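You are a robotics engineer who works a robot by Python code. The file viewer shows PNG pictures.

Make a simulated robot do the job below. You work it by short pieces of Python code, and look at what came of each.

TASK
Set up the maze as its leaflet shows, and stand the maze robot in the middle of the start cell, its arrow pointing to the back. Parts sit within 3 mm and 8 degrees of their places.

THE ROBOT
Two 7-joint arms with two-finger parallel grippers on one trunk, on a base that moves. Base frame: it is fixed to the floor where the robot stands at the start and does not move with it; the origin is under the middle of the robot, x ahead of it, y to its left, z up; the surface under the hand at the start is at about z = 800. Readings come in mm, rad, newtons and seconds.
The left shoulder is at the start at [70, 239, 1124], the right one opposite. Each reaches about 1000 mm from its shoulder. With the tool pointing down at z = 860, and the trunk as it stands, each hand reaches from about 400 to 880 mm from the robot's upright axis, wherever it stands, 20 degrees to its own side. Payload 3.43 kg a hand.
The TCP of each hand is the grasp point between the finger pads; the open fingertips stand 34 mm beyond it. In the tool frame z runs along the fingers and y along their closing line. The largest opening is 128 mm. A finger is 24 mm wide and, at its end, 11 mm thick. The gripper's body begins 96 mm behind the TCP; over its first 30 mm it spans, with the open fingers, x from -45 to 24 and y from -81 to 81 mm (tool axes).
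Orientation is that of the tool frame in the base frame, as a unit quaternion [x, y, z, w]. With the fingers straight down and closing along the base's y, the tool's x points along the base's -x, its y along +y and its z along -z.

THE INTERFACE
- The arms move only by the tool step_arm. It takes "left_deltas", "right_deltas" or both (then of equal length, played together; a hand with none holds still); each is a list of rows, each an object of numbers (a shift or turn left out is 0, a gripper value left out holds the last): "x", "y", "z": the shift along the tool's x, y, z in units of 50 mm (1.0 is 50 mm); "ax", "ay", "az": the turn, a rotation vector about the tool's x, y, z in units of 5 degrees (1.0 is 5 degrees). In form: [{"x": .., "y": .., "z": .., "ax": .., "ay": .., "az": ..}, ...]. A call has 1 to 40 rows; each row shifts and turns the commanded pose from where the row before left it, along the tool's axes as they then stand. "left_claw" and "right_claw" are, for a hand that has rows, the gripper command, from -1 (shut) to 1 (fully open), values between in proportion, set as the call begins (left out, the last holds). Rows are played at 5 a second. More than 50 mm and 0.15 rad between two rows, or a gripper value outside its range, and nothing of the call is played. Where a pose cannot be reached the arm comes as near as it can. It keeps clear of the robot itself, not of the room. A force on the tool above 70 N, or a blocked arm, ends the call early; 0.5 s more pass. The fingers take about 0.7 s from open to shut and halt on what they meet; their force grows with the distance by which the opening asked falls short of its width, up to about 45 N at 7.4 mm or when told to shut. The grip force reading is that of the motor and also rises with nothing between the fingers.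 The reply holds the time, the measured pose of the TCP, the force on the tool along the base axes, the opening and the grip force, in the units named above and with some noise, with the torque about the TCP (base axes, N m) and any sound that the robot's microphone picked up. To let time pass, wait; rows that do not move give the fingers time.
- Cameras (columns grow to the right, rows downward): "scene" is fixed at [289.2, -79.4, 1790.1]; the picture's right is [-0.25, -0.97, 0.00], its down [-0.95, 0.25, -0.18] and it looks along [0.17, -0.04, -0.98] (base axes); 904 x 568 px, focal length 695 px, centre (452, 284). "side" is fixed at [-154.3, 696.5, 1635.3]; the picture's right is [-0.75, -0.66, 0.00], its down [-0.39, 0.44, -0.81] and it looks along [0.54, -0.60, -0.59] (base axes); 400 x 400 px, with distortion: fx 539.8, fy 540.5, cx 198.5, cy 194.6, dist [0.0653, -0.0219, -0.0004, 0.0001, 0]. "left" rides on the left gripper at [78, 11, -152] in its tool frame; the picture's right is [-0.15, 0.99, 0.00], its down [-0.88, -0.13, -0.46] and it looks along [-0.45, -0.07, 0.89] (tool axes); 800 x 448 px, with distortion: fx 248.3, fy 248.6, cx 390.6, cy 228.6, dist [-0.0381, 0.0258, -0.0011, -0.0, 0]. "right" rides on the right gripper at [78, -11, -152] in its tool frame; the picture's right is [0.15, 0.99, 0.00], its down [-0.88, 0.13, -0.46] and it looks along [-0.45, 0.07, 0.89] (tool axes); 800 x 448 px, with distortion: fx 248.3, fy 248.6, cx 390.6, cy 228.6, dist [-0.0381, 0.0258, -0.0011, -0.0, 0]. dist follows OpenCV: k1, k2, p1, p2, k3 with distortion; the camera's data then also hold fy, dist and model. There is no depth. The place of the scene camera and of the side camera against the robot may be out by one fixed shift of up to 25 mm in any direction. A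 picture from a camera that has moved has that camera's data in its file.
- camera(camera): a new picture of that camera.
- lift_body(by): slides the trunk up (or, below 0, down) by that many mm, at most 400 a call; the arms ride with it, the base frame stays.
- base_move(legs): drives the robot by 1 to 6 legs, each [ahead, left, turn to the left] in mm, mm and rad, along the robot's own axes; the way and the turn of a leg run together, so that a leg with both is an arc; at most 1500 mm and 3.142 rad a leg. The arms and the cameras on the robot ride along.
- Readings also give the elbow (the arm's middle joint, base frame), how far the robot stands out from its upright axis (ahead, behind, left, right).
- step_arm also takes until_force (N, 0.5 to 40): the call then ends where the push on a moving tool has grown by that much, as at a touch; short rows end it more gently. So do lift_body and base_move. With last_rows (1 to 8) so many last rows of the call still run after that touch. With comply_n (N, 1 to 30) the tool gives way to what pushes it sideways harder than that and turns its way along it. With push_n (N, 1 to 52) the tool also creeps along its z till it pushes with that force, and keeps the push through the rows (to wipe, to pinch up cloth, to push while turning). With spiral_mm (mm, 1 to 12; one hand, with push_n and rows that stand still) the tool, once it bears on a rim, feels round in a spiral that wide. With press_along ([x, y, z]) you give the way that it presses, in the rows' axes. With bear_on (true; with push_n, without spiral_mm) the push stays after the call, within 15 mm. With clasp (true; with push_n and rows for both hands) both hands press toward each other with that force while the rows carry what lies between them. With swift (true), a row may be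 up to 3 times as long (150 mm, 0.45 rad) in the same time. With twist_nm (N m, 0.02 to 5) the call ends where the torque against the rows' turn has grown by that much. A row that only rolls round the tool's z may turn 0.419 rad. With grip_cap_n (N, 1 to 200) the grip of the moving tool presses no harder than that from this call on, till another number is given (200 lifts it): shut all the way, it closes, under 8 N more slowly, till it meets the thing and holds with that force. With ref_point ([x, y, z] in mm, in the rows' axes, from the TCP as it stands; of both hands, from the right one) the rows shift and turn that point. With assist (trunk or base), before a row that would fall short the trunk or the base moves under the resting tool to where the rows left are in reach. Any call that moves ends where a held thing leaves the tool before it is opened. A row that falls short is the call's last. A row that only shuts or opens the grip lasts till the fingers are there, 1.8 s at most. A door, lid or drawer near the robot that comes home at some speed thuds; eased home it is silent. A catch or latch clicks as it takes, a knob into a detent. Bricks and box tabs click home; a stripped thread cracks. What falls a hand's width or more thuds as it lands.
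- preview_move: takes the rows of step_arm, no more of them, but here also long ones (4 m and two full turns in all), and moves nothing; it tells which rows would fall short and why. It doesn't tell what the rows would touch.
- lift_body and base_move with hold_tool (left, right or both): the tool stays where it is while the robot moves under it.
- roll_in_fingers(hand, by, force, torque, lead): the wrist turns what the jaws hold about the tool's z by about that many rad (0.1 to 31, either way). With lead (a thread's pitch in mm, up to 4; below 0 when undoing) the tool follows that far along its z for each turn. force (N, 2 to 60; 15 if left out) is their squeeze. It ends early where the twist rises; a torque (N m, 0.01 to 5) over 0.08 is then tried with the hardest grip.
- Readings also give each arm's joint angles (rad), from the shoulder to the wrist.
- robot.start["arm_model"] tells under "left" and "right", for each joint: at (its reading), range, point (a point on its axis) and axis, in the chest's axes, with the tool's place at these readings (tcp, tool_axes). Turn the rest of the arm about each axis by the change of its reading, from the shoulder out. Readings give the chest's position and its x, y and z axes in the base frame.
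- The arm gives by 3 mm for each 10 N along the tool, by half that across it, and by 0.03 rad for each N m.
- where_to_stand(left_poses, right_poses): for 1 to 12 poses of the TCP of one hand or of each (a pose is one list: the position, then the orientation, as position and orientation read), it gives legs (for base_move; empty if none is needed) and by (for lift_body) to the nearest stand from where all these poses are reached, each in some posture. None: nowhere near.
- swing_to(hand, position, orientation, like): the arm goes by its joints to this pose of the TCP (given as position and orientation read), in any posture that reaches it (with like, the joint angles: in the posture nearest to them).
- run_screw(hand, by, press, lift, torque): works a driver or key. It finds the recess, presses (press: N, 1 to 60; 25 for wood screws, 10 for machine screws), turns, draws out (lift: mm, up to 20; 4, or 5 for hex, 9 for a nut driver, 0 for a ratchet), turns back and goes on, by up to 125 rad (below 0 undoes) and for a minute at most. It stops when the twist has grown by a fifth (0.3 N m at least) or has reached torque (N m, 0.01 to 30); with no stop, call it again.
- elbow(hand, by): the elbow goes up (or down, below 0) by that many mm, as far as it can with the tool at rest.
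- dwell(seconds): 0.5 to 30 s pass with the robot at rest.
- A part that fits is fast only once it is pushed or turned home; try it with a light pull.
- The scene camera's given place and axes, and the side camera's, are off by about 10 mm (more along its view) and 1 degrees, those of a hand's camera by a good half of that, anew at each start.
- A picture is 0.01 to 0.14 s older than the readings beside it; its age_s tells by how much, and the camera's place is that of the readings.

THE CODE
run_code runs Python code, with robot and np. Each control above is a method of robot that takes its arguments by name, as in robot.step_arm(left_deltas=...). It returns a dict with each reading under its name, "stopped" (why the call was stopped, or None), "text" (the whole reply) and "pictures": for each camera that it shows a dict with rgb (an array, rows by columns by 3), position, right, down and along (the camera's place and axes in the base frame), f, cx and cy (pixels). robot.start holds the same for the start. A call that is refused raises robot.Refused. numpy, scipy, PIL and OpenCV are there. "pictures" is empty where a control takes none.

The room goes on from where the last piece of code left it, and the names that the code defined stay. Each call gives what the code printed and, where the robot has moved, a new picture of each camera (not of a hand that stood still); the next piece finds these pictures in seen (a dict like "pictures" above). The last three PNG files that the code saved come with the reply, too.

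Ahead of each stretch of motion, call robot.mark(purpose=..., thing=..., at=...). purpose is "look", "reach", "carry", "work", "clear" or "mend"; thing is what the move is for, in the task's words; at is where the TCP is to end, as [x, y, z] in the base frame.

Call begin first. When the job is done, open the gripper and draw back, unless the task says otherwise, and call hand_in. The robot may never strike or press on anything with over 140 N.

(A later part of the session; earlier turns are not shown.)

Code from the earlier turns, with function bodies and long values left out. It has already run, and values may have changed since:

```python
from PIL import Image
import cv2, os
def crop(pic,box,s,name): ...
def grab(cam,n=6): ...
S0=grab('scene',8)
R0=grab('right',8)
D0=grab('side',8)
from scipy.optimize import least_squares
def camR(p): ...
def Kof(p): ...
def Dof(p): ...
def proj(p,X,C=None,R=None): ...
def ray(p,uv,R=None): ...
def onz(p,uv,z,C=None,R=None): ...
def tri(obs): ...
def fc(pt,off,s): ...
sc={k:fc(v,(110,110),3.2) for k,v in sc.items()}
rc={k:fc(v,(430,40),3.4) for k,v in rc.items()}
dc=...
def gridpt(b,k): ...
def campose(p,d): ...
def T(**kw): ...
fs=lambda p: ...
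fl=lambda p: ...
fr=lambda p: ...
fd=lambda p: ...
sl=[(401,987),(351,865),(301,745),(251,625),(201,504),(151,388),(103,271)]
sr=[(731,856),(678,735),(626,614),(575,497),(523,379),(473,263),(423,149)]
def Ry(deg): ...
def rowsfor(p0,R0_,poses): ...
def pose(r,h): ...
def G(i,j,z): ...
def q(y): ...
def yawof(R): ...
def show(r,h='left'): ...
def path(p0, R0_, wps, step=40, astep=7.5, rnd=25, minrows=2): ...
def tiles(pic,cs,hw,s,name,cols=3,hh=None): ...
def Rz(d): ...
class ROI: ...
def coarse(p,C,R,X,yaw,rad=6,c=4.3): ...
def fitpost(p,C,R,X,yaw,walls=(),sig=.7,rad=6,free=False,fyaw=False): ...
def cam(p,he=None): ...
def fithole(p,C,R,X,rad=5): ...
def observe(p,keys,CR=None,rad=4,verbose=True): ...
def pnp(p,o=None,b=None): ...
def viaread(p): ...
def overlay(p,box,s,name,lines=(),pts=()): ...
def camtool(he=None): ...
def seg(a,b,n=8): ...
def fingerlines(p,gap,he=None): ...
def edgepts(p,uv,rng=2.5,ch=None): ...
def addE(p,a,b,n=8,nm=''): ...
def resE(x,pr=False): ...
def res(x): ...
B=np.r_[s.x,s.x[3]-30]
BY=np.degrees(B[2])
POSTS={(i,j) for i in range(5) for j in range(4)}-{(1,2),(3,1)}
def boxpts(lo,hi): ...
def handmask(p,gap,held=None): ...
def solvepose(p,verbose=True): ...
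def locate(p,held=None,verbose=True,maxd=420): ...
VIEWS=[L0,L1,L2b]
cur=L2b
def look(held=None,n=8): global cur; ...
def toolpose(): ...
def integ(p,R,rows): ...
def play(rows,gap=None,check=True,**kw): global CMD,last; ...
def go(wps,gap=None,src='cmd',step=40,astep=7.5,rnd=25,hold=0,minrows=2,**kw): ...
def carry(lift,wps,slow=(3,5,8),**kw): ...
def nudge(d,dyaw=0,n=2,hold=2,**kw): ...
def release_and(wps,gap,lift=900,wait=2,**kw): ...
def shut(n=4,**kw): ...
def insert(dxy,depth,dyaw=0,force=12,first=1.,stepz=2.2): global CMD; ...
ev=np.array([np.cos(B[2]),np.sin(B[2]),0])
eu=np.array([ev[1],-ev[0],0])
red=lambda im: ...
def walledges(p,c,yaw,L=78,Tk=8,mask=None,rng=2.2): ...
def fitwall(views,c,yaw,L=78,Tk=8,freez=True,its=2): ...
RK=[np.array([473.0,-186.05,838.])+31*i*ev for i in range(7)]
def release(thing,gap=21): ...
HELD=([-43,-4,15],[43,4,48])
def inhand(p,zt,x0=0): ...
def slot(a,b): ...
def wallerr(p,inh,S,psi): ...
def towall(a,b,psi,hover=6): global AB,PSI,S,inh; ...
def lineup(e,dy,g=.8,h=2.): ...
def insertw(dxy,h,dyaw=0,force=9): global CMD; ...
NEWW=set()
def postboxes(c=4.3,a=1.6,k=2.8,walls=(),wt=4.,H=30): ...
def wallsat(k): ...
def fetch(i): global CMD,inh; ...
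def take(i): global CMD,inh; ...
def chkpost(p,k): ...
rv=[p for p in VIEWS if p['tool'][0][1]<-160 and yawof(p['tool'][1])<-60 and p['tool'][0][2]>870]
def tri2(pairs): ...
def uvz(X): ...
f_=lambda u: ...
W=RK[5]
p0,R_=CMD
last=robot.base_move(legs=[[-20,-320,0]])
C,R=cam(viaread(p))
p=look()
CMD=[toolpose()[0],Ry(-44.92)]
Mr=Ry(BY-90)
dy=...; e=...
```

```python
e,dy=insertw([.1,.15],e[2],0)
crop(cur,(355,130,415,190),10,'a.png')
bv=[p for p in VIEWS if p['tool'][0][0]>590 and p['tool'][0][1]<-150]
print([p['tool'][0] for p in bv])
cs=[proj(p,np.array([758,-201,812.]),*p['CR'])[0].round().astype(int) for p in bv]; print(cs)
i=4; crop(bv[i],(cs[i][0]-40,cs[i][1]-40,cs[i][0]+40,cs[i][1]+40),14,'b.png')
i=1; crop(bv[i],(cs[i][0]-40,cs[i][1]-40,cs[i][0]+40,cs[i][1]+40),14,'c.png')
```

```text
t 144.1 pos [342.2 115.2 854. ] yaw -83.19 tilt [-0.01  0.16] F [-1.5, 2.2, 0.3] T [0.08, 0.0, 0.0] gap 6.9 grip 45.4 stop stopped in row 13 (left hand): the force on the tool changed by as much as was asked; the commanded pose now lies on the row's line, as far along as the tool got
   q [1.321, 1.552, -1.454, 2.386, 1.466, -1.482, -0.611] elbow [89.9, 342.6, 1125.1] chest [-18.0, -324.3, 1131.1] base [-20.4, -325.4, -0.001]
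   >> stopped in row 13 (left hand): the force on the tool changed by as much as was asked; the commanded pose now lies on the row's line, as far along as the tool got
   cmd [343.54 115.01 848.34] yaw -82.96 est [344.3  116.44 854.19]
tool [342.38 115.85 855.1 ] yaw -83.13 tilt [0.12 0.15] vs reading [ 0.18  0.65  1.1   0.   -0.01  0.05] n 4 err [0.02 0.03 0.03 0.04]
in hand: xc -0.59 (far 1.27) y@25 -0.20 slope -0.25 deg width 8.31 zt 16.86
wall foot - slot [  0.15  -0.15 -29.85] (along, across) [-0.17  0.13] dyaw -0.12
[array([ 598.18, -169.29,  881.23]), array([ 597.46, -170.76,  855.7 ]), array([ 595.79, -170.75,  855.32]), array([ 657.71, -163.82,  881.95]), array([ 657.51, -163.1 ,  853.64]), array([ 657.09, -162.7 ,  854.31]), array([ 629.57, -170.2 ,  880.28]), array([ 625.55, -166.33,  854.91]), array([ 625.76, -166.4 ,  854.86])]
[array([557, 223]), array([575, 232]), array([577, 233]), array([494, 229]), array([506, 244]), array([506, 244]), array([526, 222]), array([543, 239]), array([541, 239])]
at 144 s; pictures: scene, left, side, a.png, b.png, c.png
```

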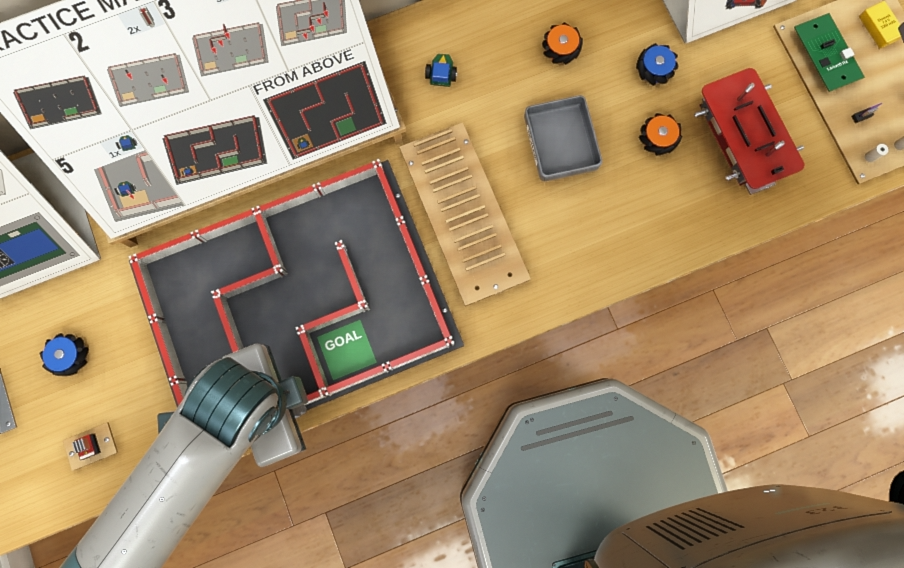

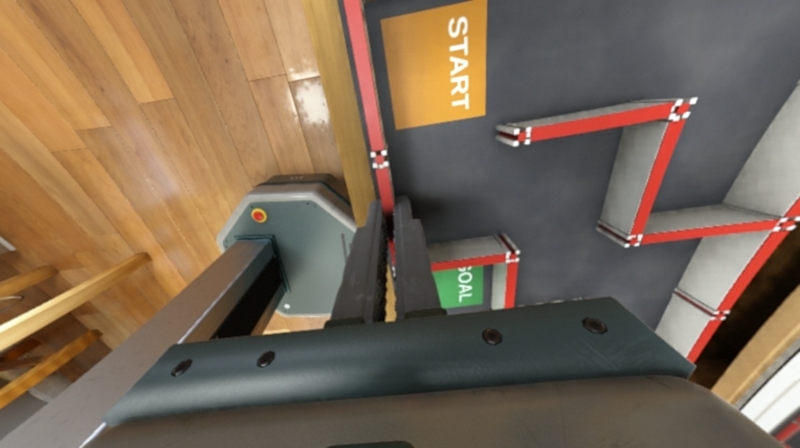

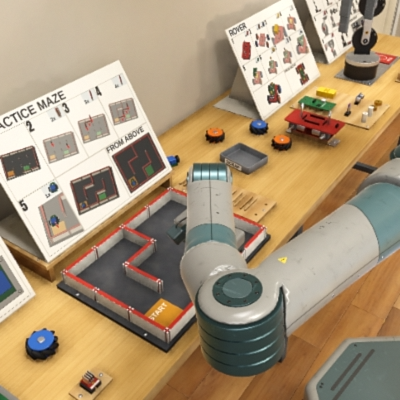

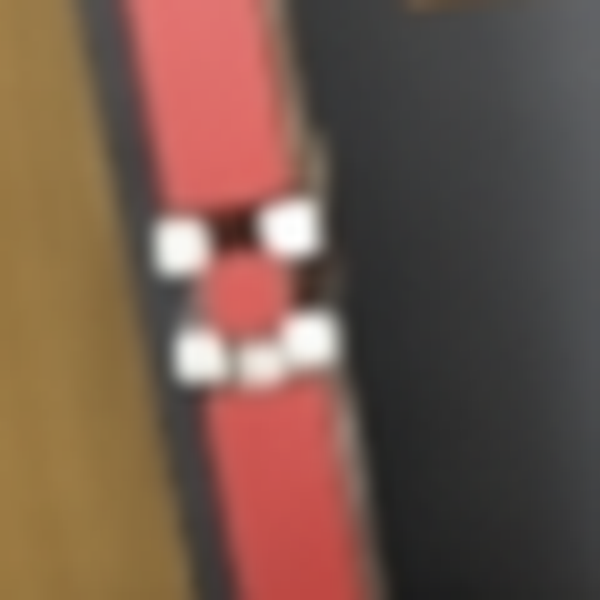

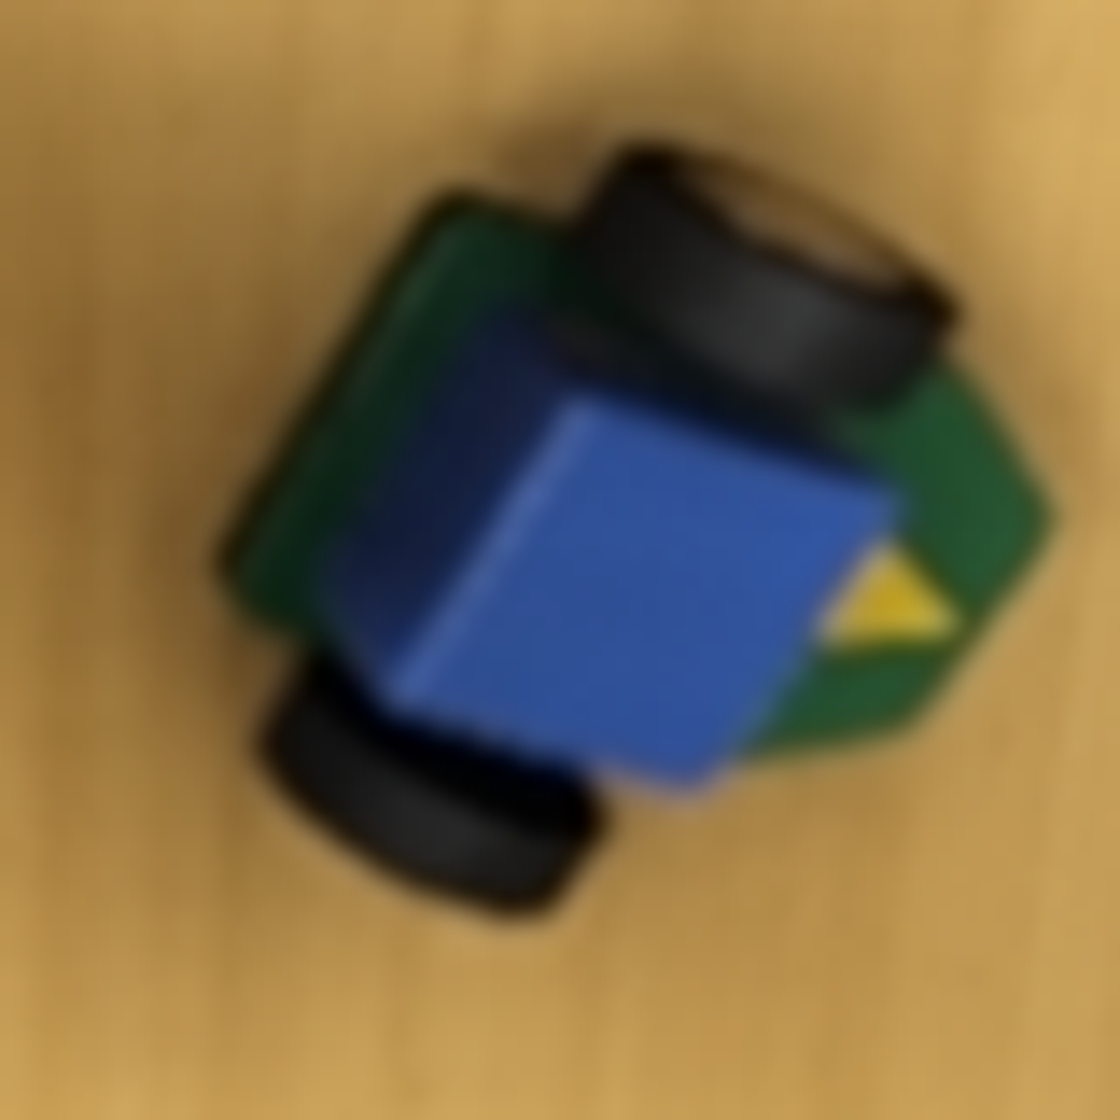

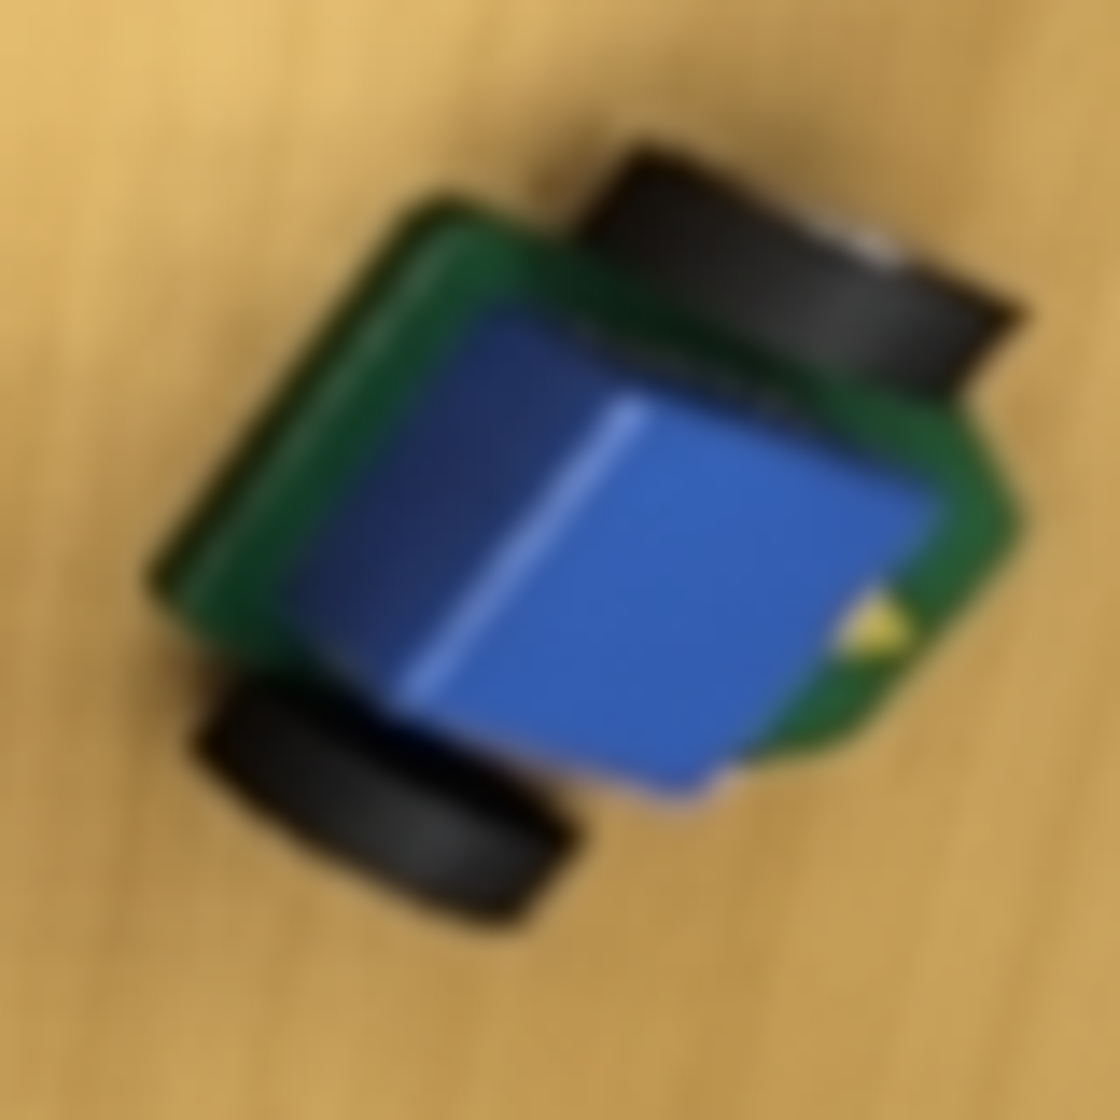

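```python
NEWW.add(AB)
def recal(p,o,n,extra=()):
    X=np.array([gridpt(B,k) for k in o]+[e[0] for e in extra]); U=np.array(list(o.values())+[e[1] for e in extra])
    s=least_squares(lambda d:np.r_[(proj(p,X,*campose(p,d))-U).ravel()/.3,d[:3]/15,d[3:]],np.zeros(6)); p['CR']=campose(p,s.x); print(s.x,.3*np.sqrt(np.mean(s.fun**2)))
ex=[(RK[i]-40.7*eu,fs(sl[i])) for i in range(7)]+[(RK[i]+40.7*eu,fs(sr[i])) for i in range(7)]
recal(S0,sc,0,ex); recal(R0,rc,1); recal(D0,dc,3)
f4=lambda u:(bv[4],fc(u,cs[4]-40,14)); f1=lambda u:(bv[1],fc(u,cs[1]-40,14)); fS=lambda u:(S0,fc(u,(415,45),16)); fR=lambda u:(R0,fc(u,(435,235),16))
F={'blk RL':[f4((572,395)),f1((625,392)),fS((285,497)),fR((490,318))],'blk RR':[f4((385,705)),f1((392,705)),fS((527,520)),fR((375,262))],'blk FL':[f4((910,490)),f1((955,492)),fS((303,278)),fR((405,437))],'blk FR':[f4((695,802)),f1((690,808)),fS((550,300)),fR((283,378))],
'nose L':[f4((1060,515)),f1((1030,520)),fS((360,135))],'nose R':[f4((910,735)),f1((850,745)),fS((545,150))],'tip':[f4((965,628)),f1((920,632)),fS((458,160)),fR((238,458))],'rear L':[f4((462,205)),f1((458,210)),fS((240,625))],'rear R':[f4((232,580)),f1((178,600)),fS((568,655))],'hubL':[f4((790,225)),f1((850,238))]}
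FX={}
for k,v in F.items(): FX[k],e=tri2(v); print(k,FX[k],np.round(e,1))
bc=np.mean([FX[k] for k in FX if k.startswith('blk')],0); d=FX['blk FL']+FX['blk FR']-FX['blk RL']-FX['blk RR']; d2=FX['blk FL']-FX['blk FR']+FX['blk RL']-FX['blk RR']
print(bc,np.degrees(np.arctan2(d[1],d[0])),np.degrees(np.arctan2(d2[1],d2[0]))-90)
hd=(np.degrees(np.arctan2(d[1],d[0]))+np.degrees(np.arctan2(d2[1],d2[0]))-90)/2
for k in FX: print(k,Rz(hd).T@(FX[k]-[bc[0],bc[1],800]))
def rect(p,c,yaw,z,hw=35,s=10):
    g=(np.arange(2*hw*s)+.5)/s-hw; a,b=np.meshgrid(g,g); X=np.stack([-b,-a,0*a],-1).reshape(-1,3)@Rz(yaw).T+[c[0],c[1],z]
    uv=proj(p,X,*p['CR']).reshape(2*hw*s,2*hw*s,2).astype(np.float32); im=cv2.remap(p['rgb'],uv[...,0],uv[...,1],cv2.INTER_CUBIC)
    for k in range(-hw//10*10,hw+1,10):
        i=(k+hw)*s
        if 0<=i<2*hw*s: im[i,::3 if k else 1]=255; im[::3 if k else 1,i]=255
    return im
Image.fromarray(np.hstack([rect(bv[3],bc,hd,810),rect(S0,bc,hd,810)])).save('a.png')
lv=[p for p in VIEWS if abs(p['tool'][0][0]-521)<3 and abs(p['tool'][0][1]-136)<3]
crop(lv[-1],(680,165,800,285),9,'b.png')
```

```text
[-11.04 -17.12 -20.46   0.51  -0.16  -0.66] 0.22173698781091197
[ 2.54 -3.96  2.89 -0.67 -0.09  0.1 ] 0.3071989265226936
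[-12.28  -3.    -7.63   0.33  -0.55   0.51] 0.17562679584899119
blk RL [ 753.93 -186.41  816.43] [0.3 0.1 1.7 1.4]
blk RR [ 745.13 -206.73  818.52] [0.3 0.6 1.6 0.9]
blk FL [ 774.96 -193.36  817.3 ] [0.3 0.2 1.1 1.1]
blk FR [ 765.84 -214.66  818.78] [0.3 0.5 1.2 0.6]
nose L [ 796.45 -204.87  800.85] [0.6 0.2 0.6]
nose R [ 789.49 -221.07  802.25] [0.7 0.2 0.7]
tip [ 790.   -211.84  803.68] [0.3 0.6 1.  0.5]
rear L [ 752.38 -181.16  800.53] [0.1 0.1 0.1]
rear R [ 742.64 -209.91  798.42] [0.4 0.7 0.4]
hubL [ 766.72 -177.78  812.82] [0.6 0.6]
[ 759.96 -200.29  817.76] -19.60917344987685 -23.29007502152281
blk RL [-10.69  10.71  16.43]
blk RR [-11.45 -11.42  18.52]
blk FL [11.42 11.93 17.3 ]
blk FR [ 10.73 -11.22  18.78]
nose L [35.63  9.08  0.85]
nose R [35.08 -8.55  2.25]
tip [32.18  0.23  3.68]
rear L [-14.05  15.03   0.53]
rear R [-12.61 -15.29  -1.58]
hubL [-1.94 23.42 12.82]
at 144 s; pictures: a.png, b.png
```

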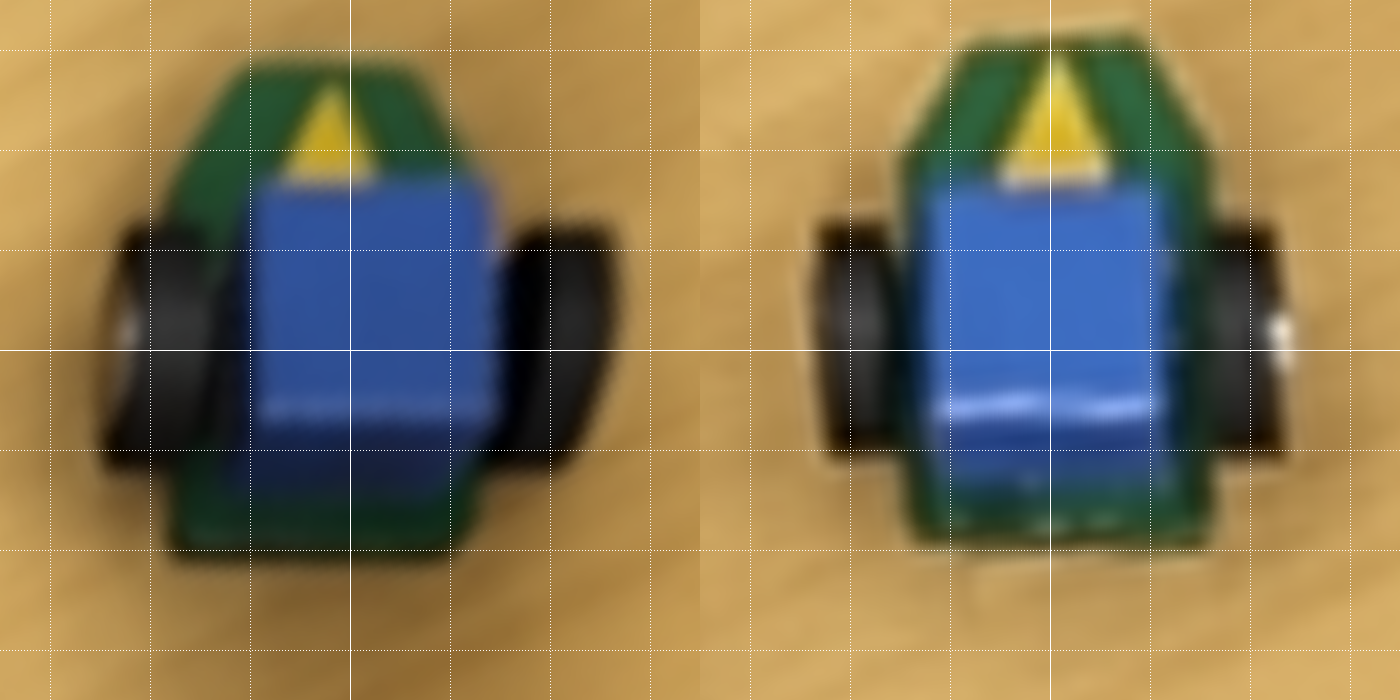

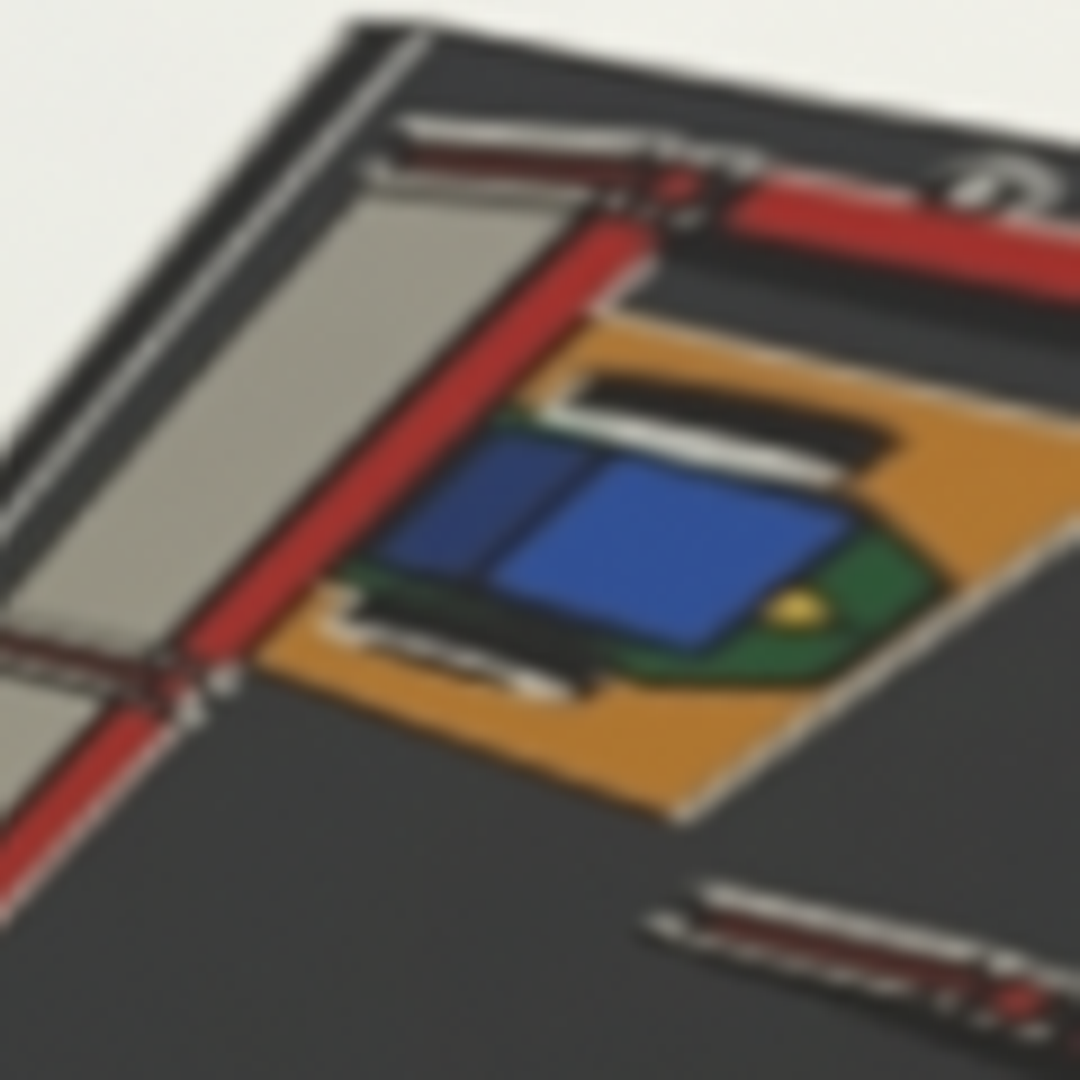

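```python
lv=[p for p in VIEWS if abs(p['tool'][0][0]-443)<3 and abs(p['tool'][0][1]-36)<3]
crop(lv[0],(670,200,800,300),10,'a.png')
# leaflet plane from triangulated points
P0=np.array([673.41,-119.22,857.88]); sl_=np.radians(62.3); ew=ev*np.cos(sl_)+np.array([0,0,np.sin(sl_)])
def leaf(p,u0,u1,w0,w1,s):
    a,b=np.meshgrid(u0+(np.arange(int((u1-u0)*s))+.5)/s,w1-(np.arange(int((w1-w0)*s))+.5)/s); X=P0+a[...,None]*eu+b[...,None]*ew
    uv=proj(p,X.reshape(-1,3),*p['CR']).reshape(*a.shape,2).astype(np.float32); return cv2.remap(p['rgb'],uv[...,0],uv[...,1],cv2.INTER_CUBIC)
Image.fromarray(np.hstack([leaf(lv[0],-175,-120,10,65,14),leaf(S0,-175,-120,10,65,14)])).save('b.png')
for k,v in F.items(): X,e=tri2(v[:2]); print(k,X,Rz(hd).T@(X-[bc[0],bc[1],800]),np.round(e,1))
```

```text
blk RL [ 753.36 -185.92  817.04] [-11.4   10.95  17.04] [0. 0.]
blk RR [ 745.1  -206.82  817.87] [-11.45 -11.51  17.87] [0.2 0.2]
blk FL [ 775.08 -193.18  817.27] [11.47 12.14 17.27] [0.1 0.1]
blk FR [ 765.98 -214.94  817.99] [ 10.96 -11.44  17.99] [0. 0.]
nose L [ 793.9  -203.29  803.51] [32.69  9.62  3.51] [0.1 0.1]
nose R [ 787.05 -219.32  804.8 ] [32.17 -7.81  4.8 ] [0.2 0.2]
tip [ 788.94 -211.01  804.51] [30.89  0.61  4.51] [0.3 0.3]
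rear L [ 751.99 -180.85  801.14] [-14.53  15.18   1.14] [0. 0.]
rear R [ 740.86 -207.66  801.93] [-15.09 -13.85   1.93] [0.2 0.2]
hubL [ 766.72 -177.78  812.82] [-1.94 23.42 12.82] [0.6 0.6]
at 144 s; pictures: a.png, b.png
```

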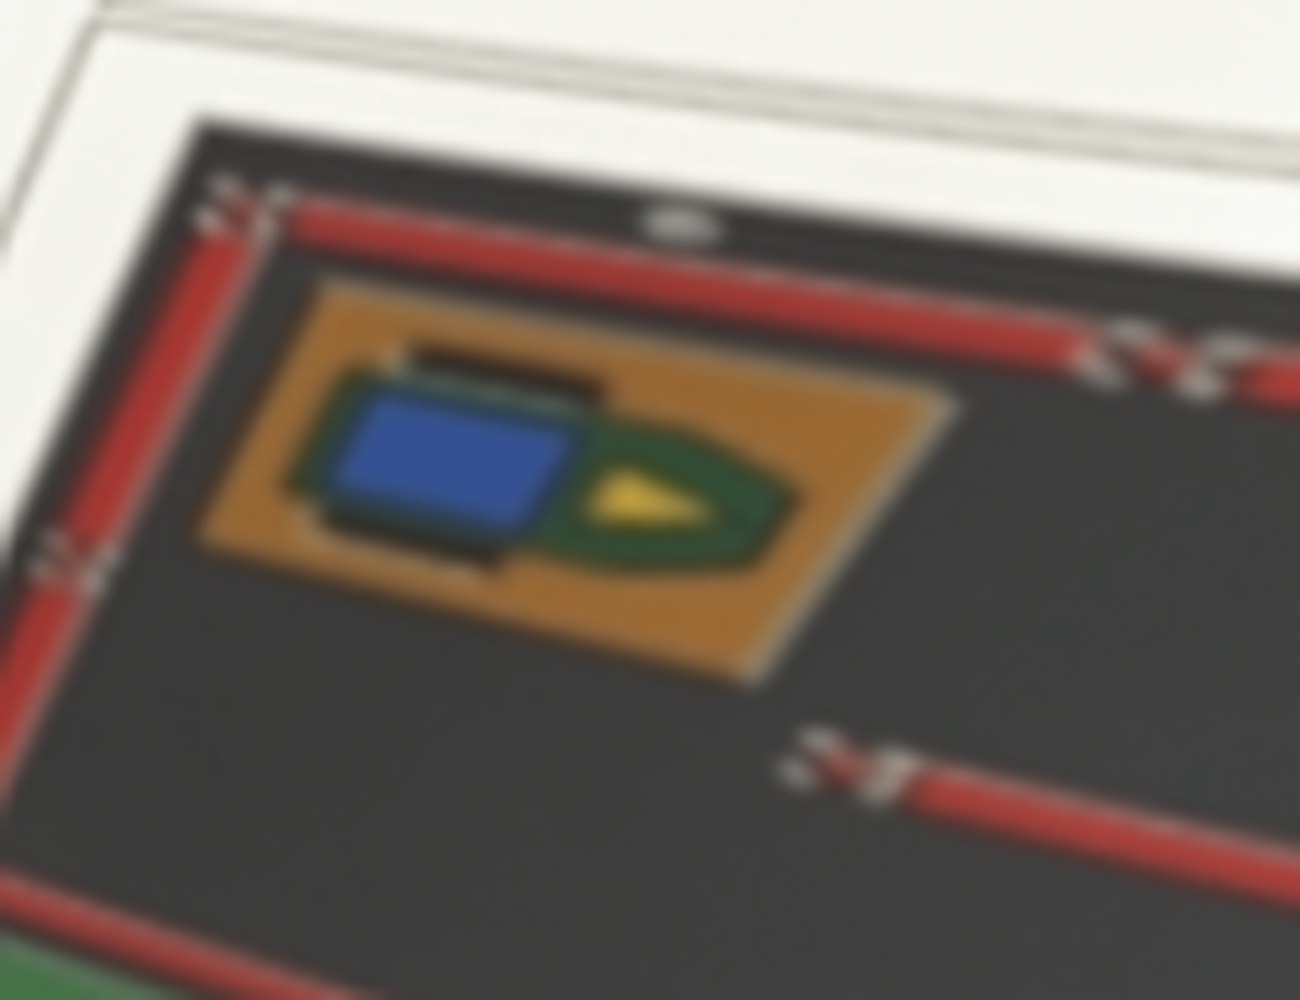

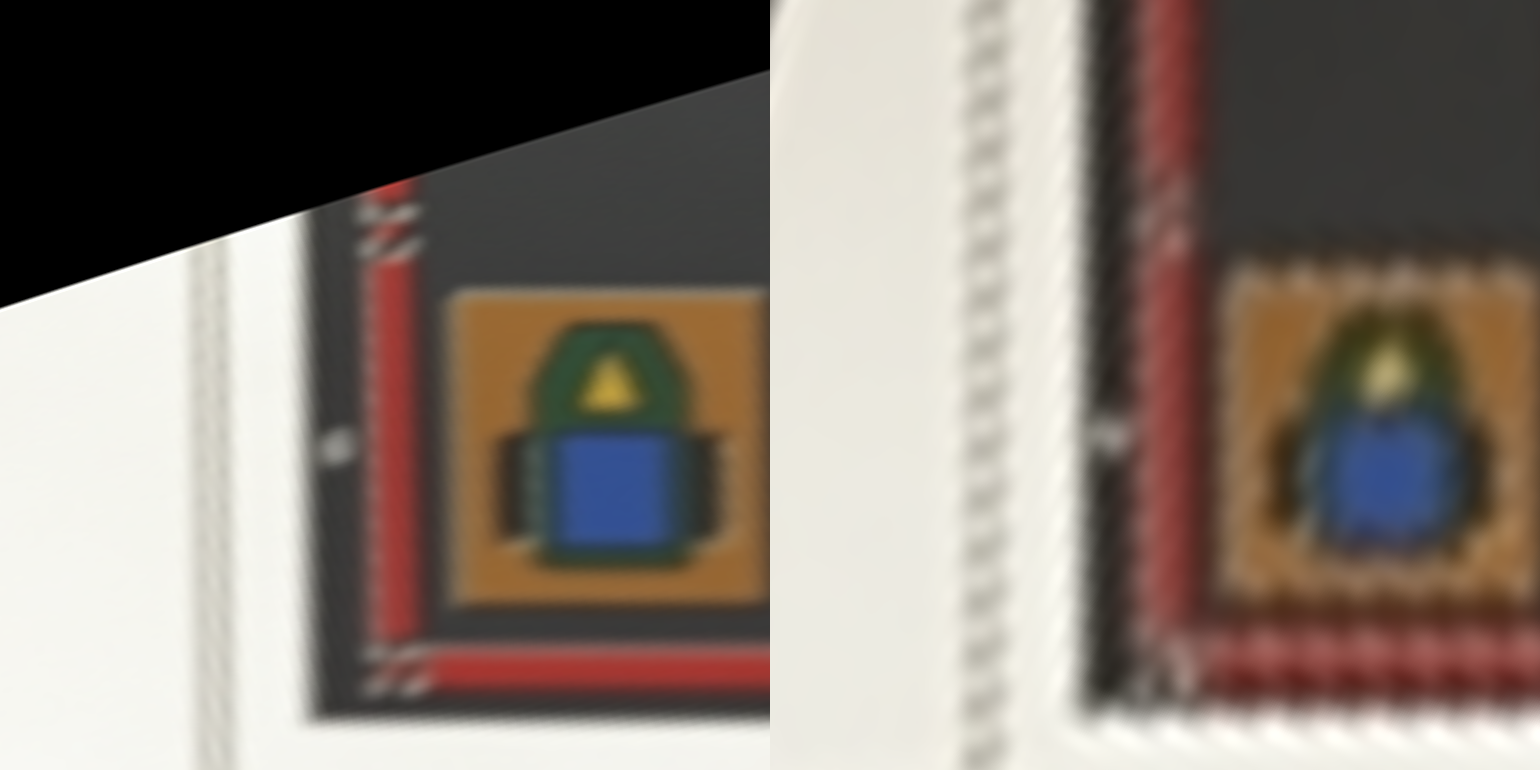

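```python
vs=[rv[0],rv[2],bv[4]]
Image.fromarray(np.vstack([np.hstack([rect(p,bc,hd,z,40,6) for p in vs]) for z in (818,805)])).save('a.png')
p0,R_=CMD
seq=[(p0+[0,0,60],R_),([640,-200,915],Ry(60)),([bc[0],bc[1],890],Ry(hd+90)),([bc[0],bc[1],840],Ry(hd+90)),([bc[0],bc[1],900],Ry(hd+90)),([620,-190,920],Ry(hd+95)),(G(.5,.41,920),Ry(97)),(G(.5,.41,845),Ry(97))]
print(robot.preview_move(left_deltas=rowsfor(p0,R_,seq))['text'],hd)
```

```text
every row is in reach -21.44962423569983
at 144 s; pictures: scene, side, a.png
```

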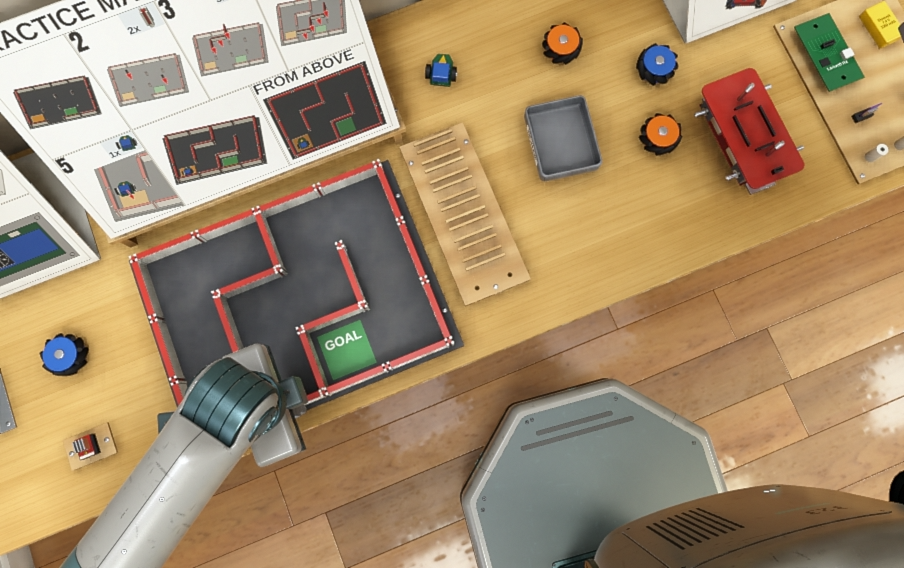

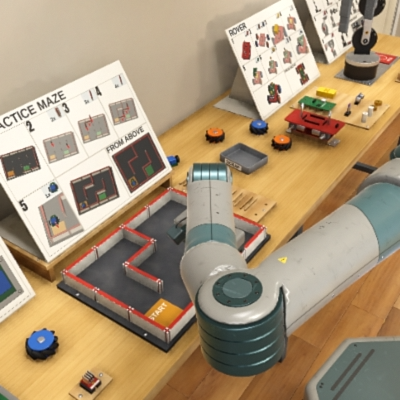

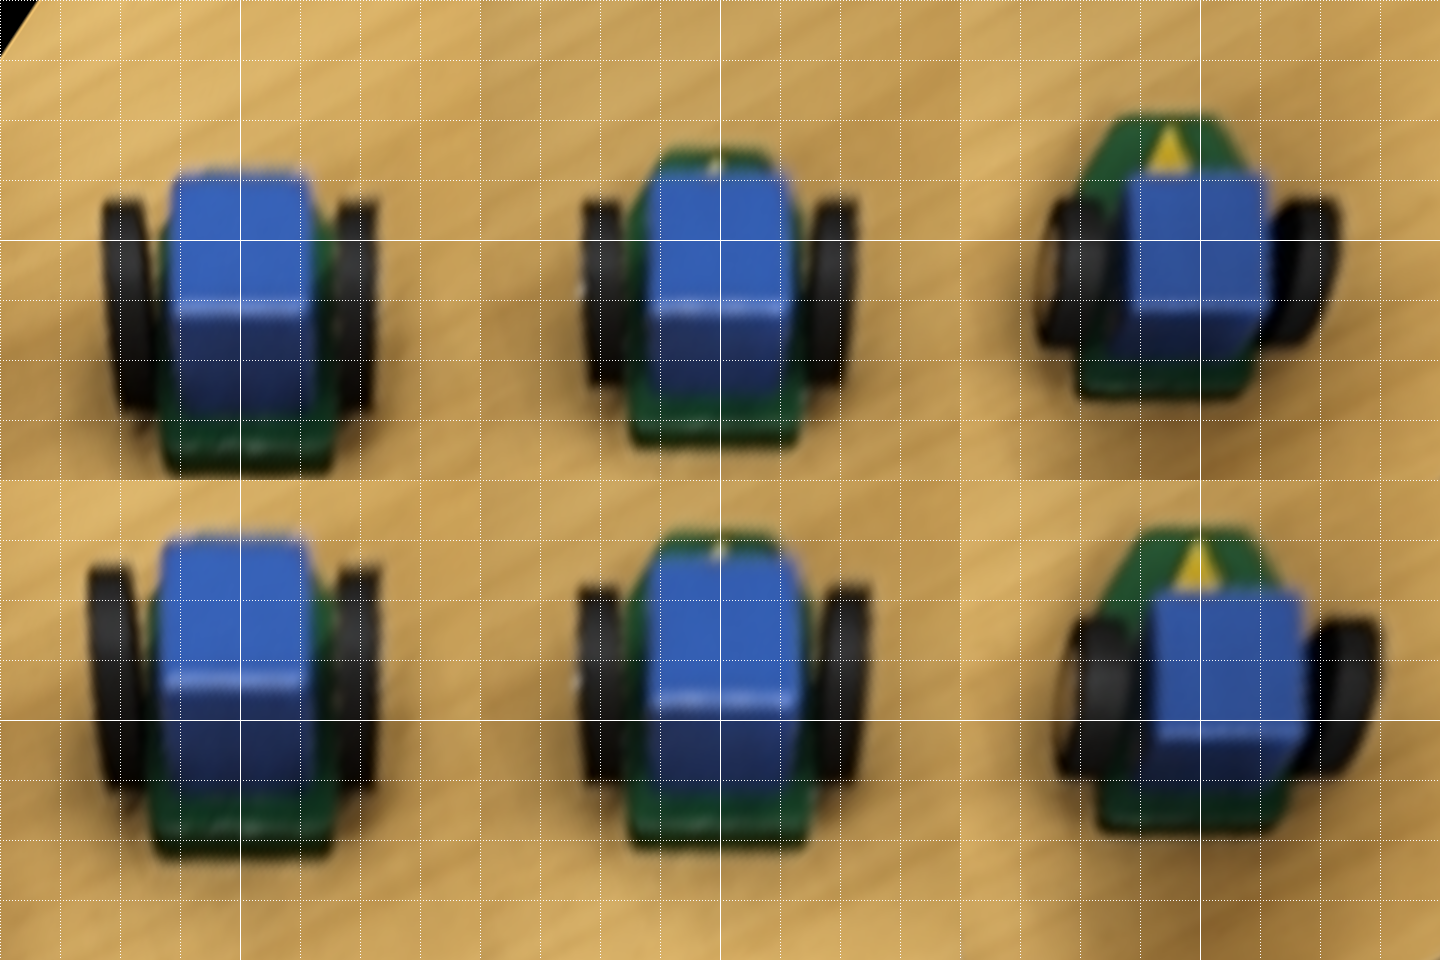

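```python
release('last wall',38); p=look(HELD); CMD=list(toolpose())
robot.mark(purpose='reach',thing='maze robot',at=[float(bc[0]),float(bc[1]),842])
Mb=Ry(hd+90); p0,R_=CMD
ps=path(p0,R_,[([p0[0],p0[1],912],R_),([640,-215,915],Ry(55)),([bc[0],bc[1],895],Mb),([bc[0],bc[1],869],Mb)],44,8.4,20); print(len(ps))
r=play(rowsfor(p0,R_,ps)+[{'x':0.}]*2)
p=grab('left',8); p['rd']={k:v for k,v in last.items() if k!='pictures'}
def blockin(p,zb,c0=(0,0),sides='xy'):
    Ct,Rt=camtool(); c=np.array(c0,float); ch=lambda im:im[...,2]-.5*im[...,0]-.5*im[...,1]; an=0
    def ed(a,b,n=8,rng=4):
        e,_,s_=edgepts(p,proj(p,seg(np.r_[c+a,zb],np.r_[c+b,zb],n),Ct,Rt),rng,ch); return onz(p,e,zb,Ct,Rt)
    for it in range(3):
        a=ed([11.7,-7],[11.7,7]); b=ed([-11.7,-7],[-11.7,5]); c[0]=(a[:,0].mean()+b[:,0].mean())/2; wx=a[:,0].mean()-b[:,0].mean(); wy=0
        if 'y' in sides:
            a=ed([-8,11.7],[8,11.7]); b=ed([-8,-11.7],[8,-11.7]); c[1]=(a[:,1].mean()+b[:,1].mean())/2; wy=a[:,1].mean()-b[:,1].mean(); m=(a+b)/2; an=np.degrees(np.polyfit(m[:,0],m[:,1],1)[0])
    print('block in tool',c,'size %.1f %.1f'%(wx,wy),'angle %.1f'%an,'zb',zb); return c,an
t,M=toolpose(); d=M.T@(np.r_[bc[:2],818]-t); print(d); c,an=blockin(p,d[2],d[:2])
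sq=np.array([[1,1],[1,-1],[-1,-1],[-1,1],[1,1]])*11.7
overlay(p,(325,150,455,280),9,'a.png',fingerlines(p,r['left_finger_gap'])+[proj(p,np.c_[sq+c,np.full(5,d[2])],*camtool())])
```

```text
t 144.8 pos [342.  114.3 855.7] yaw -83.19 tilt [-0.01  0.16] F [0.0, 0.3, -0.5] T [-0.01, 0.0, -0.01] gap 37.5 grip 0.0 stop None
   q [1.321, 1.55, -1.454, 2.384, 1.466, -1.482, -0.609] elbow [92.5, 340.9, 1124.8] chest [-17.9, -324.5, 1131.2] base [-20.4, -325.4, -0.001]
   cmd [342.38 115.85 855.1 ] yaw -83.13 est [342.18 114.95 856.8 ]
tool [342.98 115.21 855.36] yaw -83.13 tilt [0.07 0.1 ] vs reading [ 0.98  0.91 -0.34  0.    0.01  0.01] n 4 err [0.02 0.03 0.01 0.01]
24
t 150.9 pos [ 760.3 -199.5  868.7] yaw 68.56 tilt [ 0.16 -0.03] F [-0.9, 0.0, 0.2] T [-0.02, -0.03, 0.02] gap 37.5 grip 0.0 stop None
   q [1.499, 0.248, -1.445, 0.932, 1.445, -1.609, 1.874] elbow [469.9, -13.3, 1096.9] chest [-16.6, -325.9, 1122.7] base [-20.4, -325.4, -0.001]
   cmd [ 759.96 -200.29  869.  ] yaw 68.55 est [ 761.28 -198.59  868.36]
[ 2.05  0.83 50.35]
block in tool [1.8  1.22] size 23.8 25.0 angle -3.0 zb 50.354452309319754
at 151 s; pictures: scene, left, side, a.png
```

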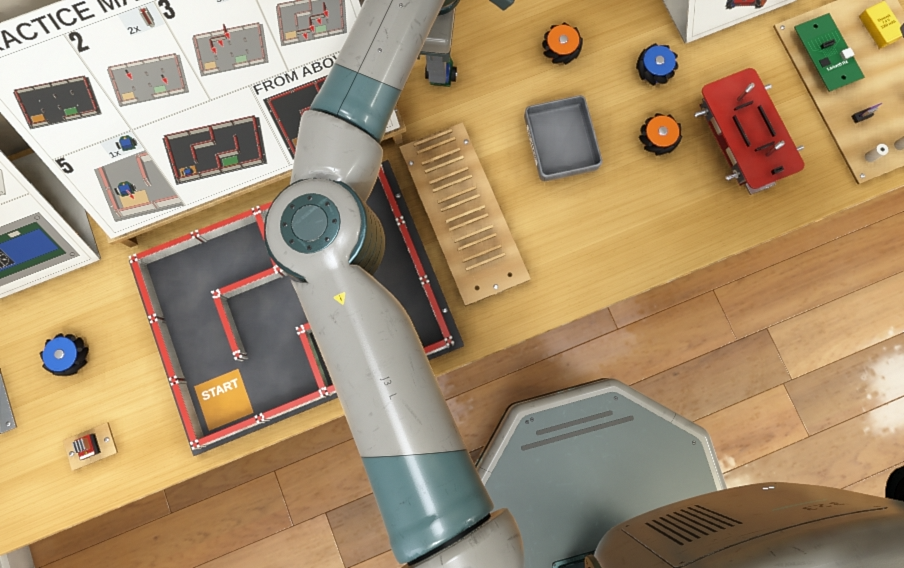

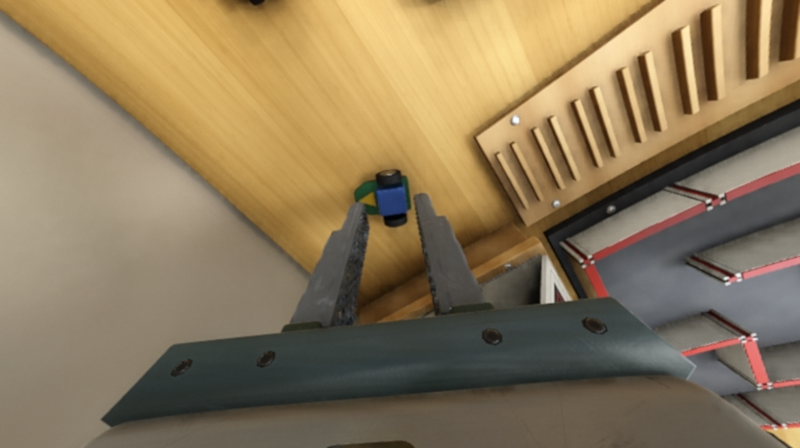

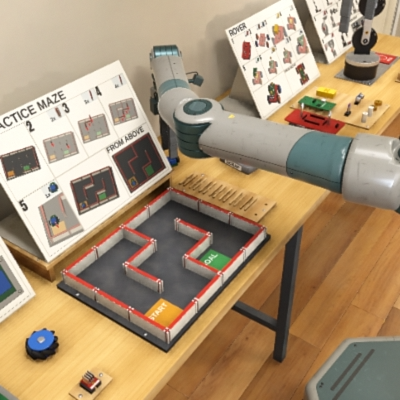

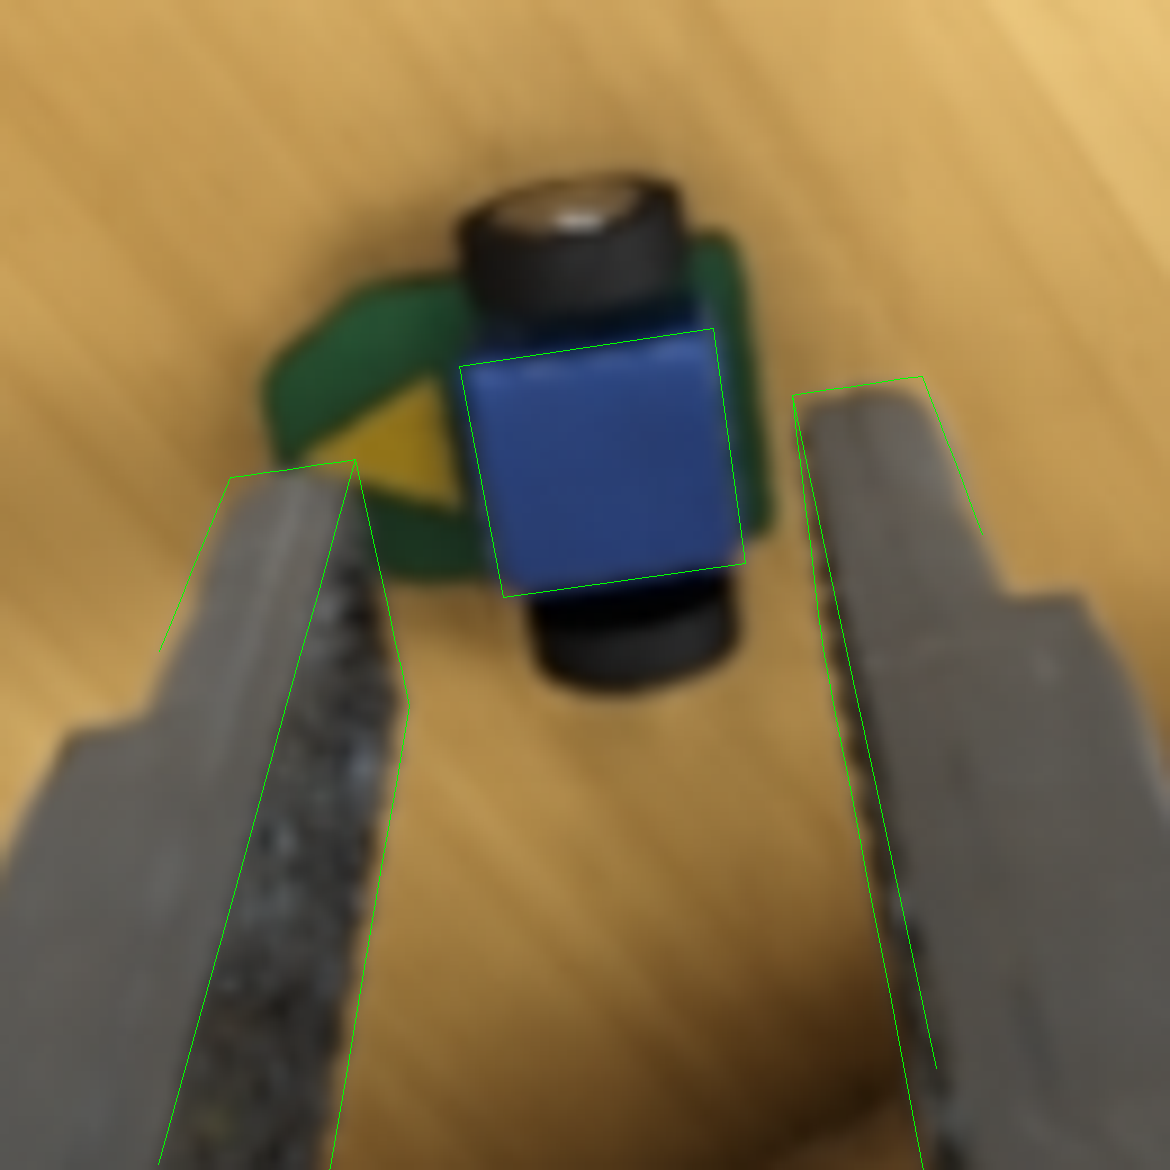

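```python
locate(p); cur=p; VIEWS.append(p); t,M=p['tool']; zb=t[2]-818; c,an=blockin(p,zb,c)
CMD=list(toolpose()); tg=t+M@[c[0]*.85,c[1]*.85,0]; tg[2]=842.3
r=go([(tg,Mb)],step=12,hold=1,until_force=6)
p=look(); t,M=p['tool']; zb=t[2]-818; print(M.T@(np.r_[bc[:2],818]-t)); c,an=blockin(p,zb,(0,0))
if abs(c[1])<2.5 and abs(c[0])<3 and t[2]<844.5 and not r['stopped']:
    r=shut(6,grip_cap_n=22); p=look(); t,M=p['tool']; zb=t[2]-818; c,_=blockin(p,zb,(c[0],0),'x'); GR=p
overlay(p,(325,150,455,280),8,'a.png',[proj(p,np.c_[sq+c,np.full(5,zb)],*camtool())])
```

```text
tool [ 761.15 -199.97  869.71] yaw 68.56 tilt [0.24 0.07] vs reading [ 0.85 -0.47  1.01  0.03 -0.08  0.  ] n 3 err [0.08 0.16 0.11]
block in tool [1.28 1.13] size 24.0 25.2 angle -3.1 zb 51.71485471950996
t 152.6 pos [ 756.4 -201.3  841.7] yaw 68.65 tilt [0.09 0.06] F [0.0, 0.7, -0.1] T [0.01, -0.02, 0.0] gap 37.5 grip 0.0 stop None
   q [1.461, 0.248, -1.447, 0.937, 1.422, -1.58, 1.88] elbow [473.5, -14.9, 1081.4] chest [-16.4, -326.1, 1122.7] base [-20.4, -325.4, -0.001]
   cmd [ 759.86 -200.63  842.3 ] yaw 68.55 est [ 757.25 -201.77  842.71]
tool [ 758.46 -201.76  841.71] yaw 68.49 tilt [0.11 0.15] vs reading [ 2.06 -0.46  0.01  0.02  0.   -0.07] n 2 err [0.05 0.04]
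[-1.84 -0.84 23.72]
block in tool [-0.88 -0.9 ] size 23.7 23.7 angle -1.2 zb 23.711299909037734
t 154.6 pos [ 756.6 -201.3  841.5] yaw 68.56 tilt [0. 0.] F [0.9, 0.0, 0.7] T [0.0, -0.05, 0.0] gap 23.0 grip 20.1 stop None
   q [1.461, 0.246, -1.445, 0.93, 1.424, -1.581, 1.874] elbow [469.3, -13.7, 1081.0] chest [-16.4, -326.1, 1122.7] base [-20.4, -325.4, -0.001]
   cmd [ 759.86 -200.63  842.3 ] yaw 68.55 est [ 758.66 -201.76  841.51]
tool [ 758.79 -201.92  841.66] yaw 68.49 tilt [-0.03  0.09] vs reading [ 2.19 -0.62  0.16  0.06  0.01 -0.04] n 2 err [0.06 0.05]
block in tool [-1.24  0.  ] size 23.8 0.0 angle 0.0 zb 23.66086836391173
at 155 s; pictures: scene, left, side, a.png
```

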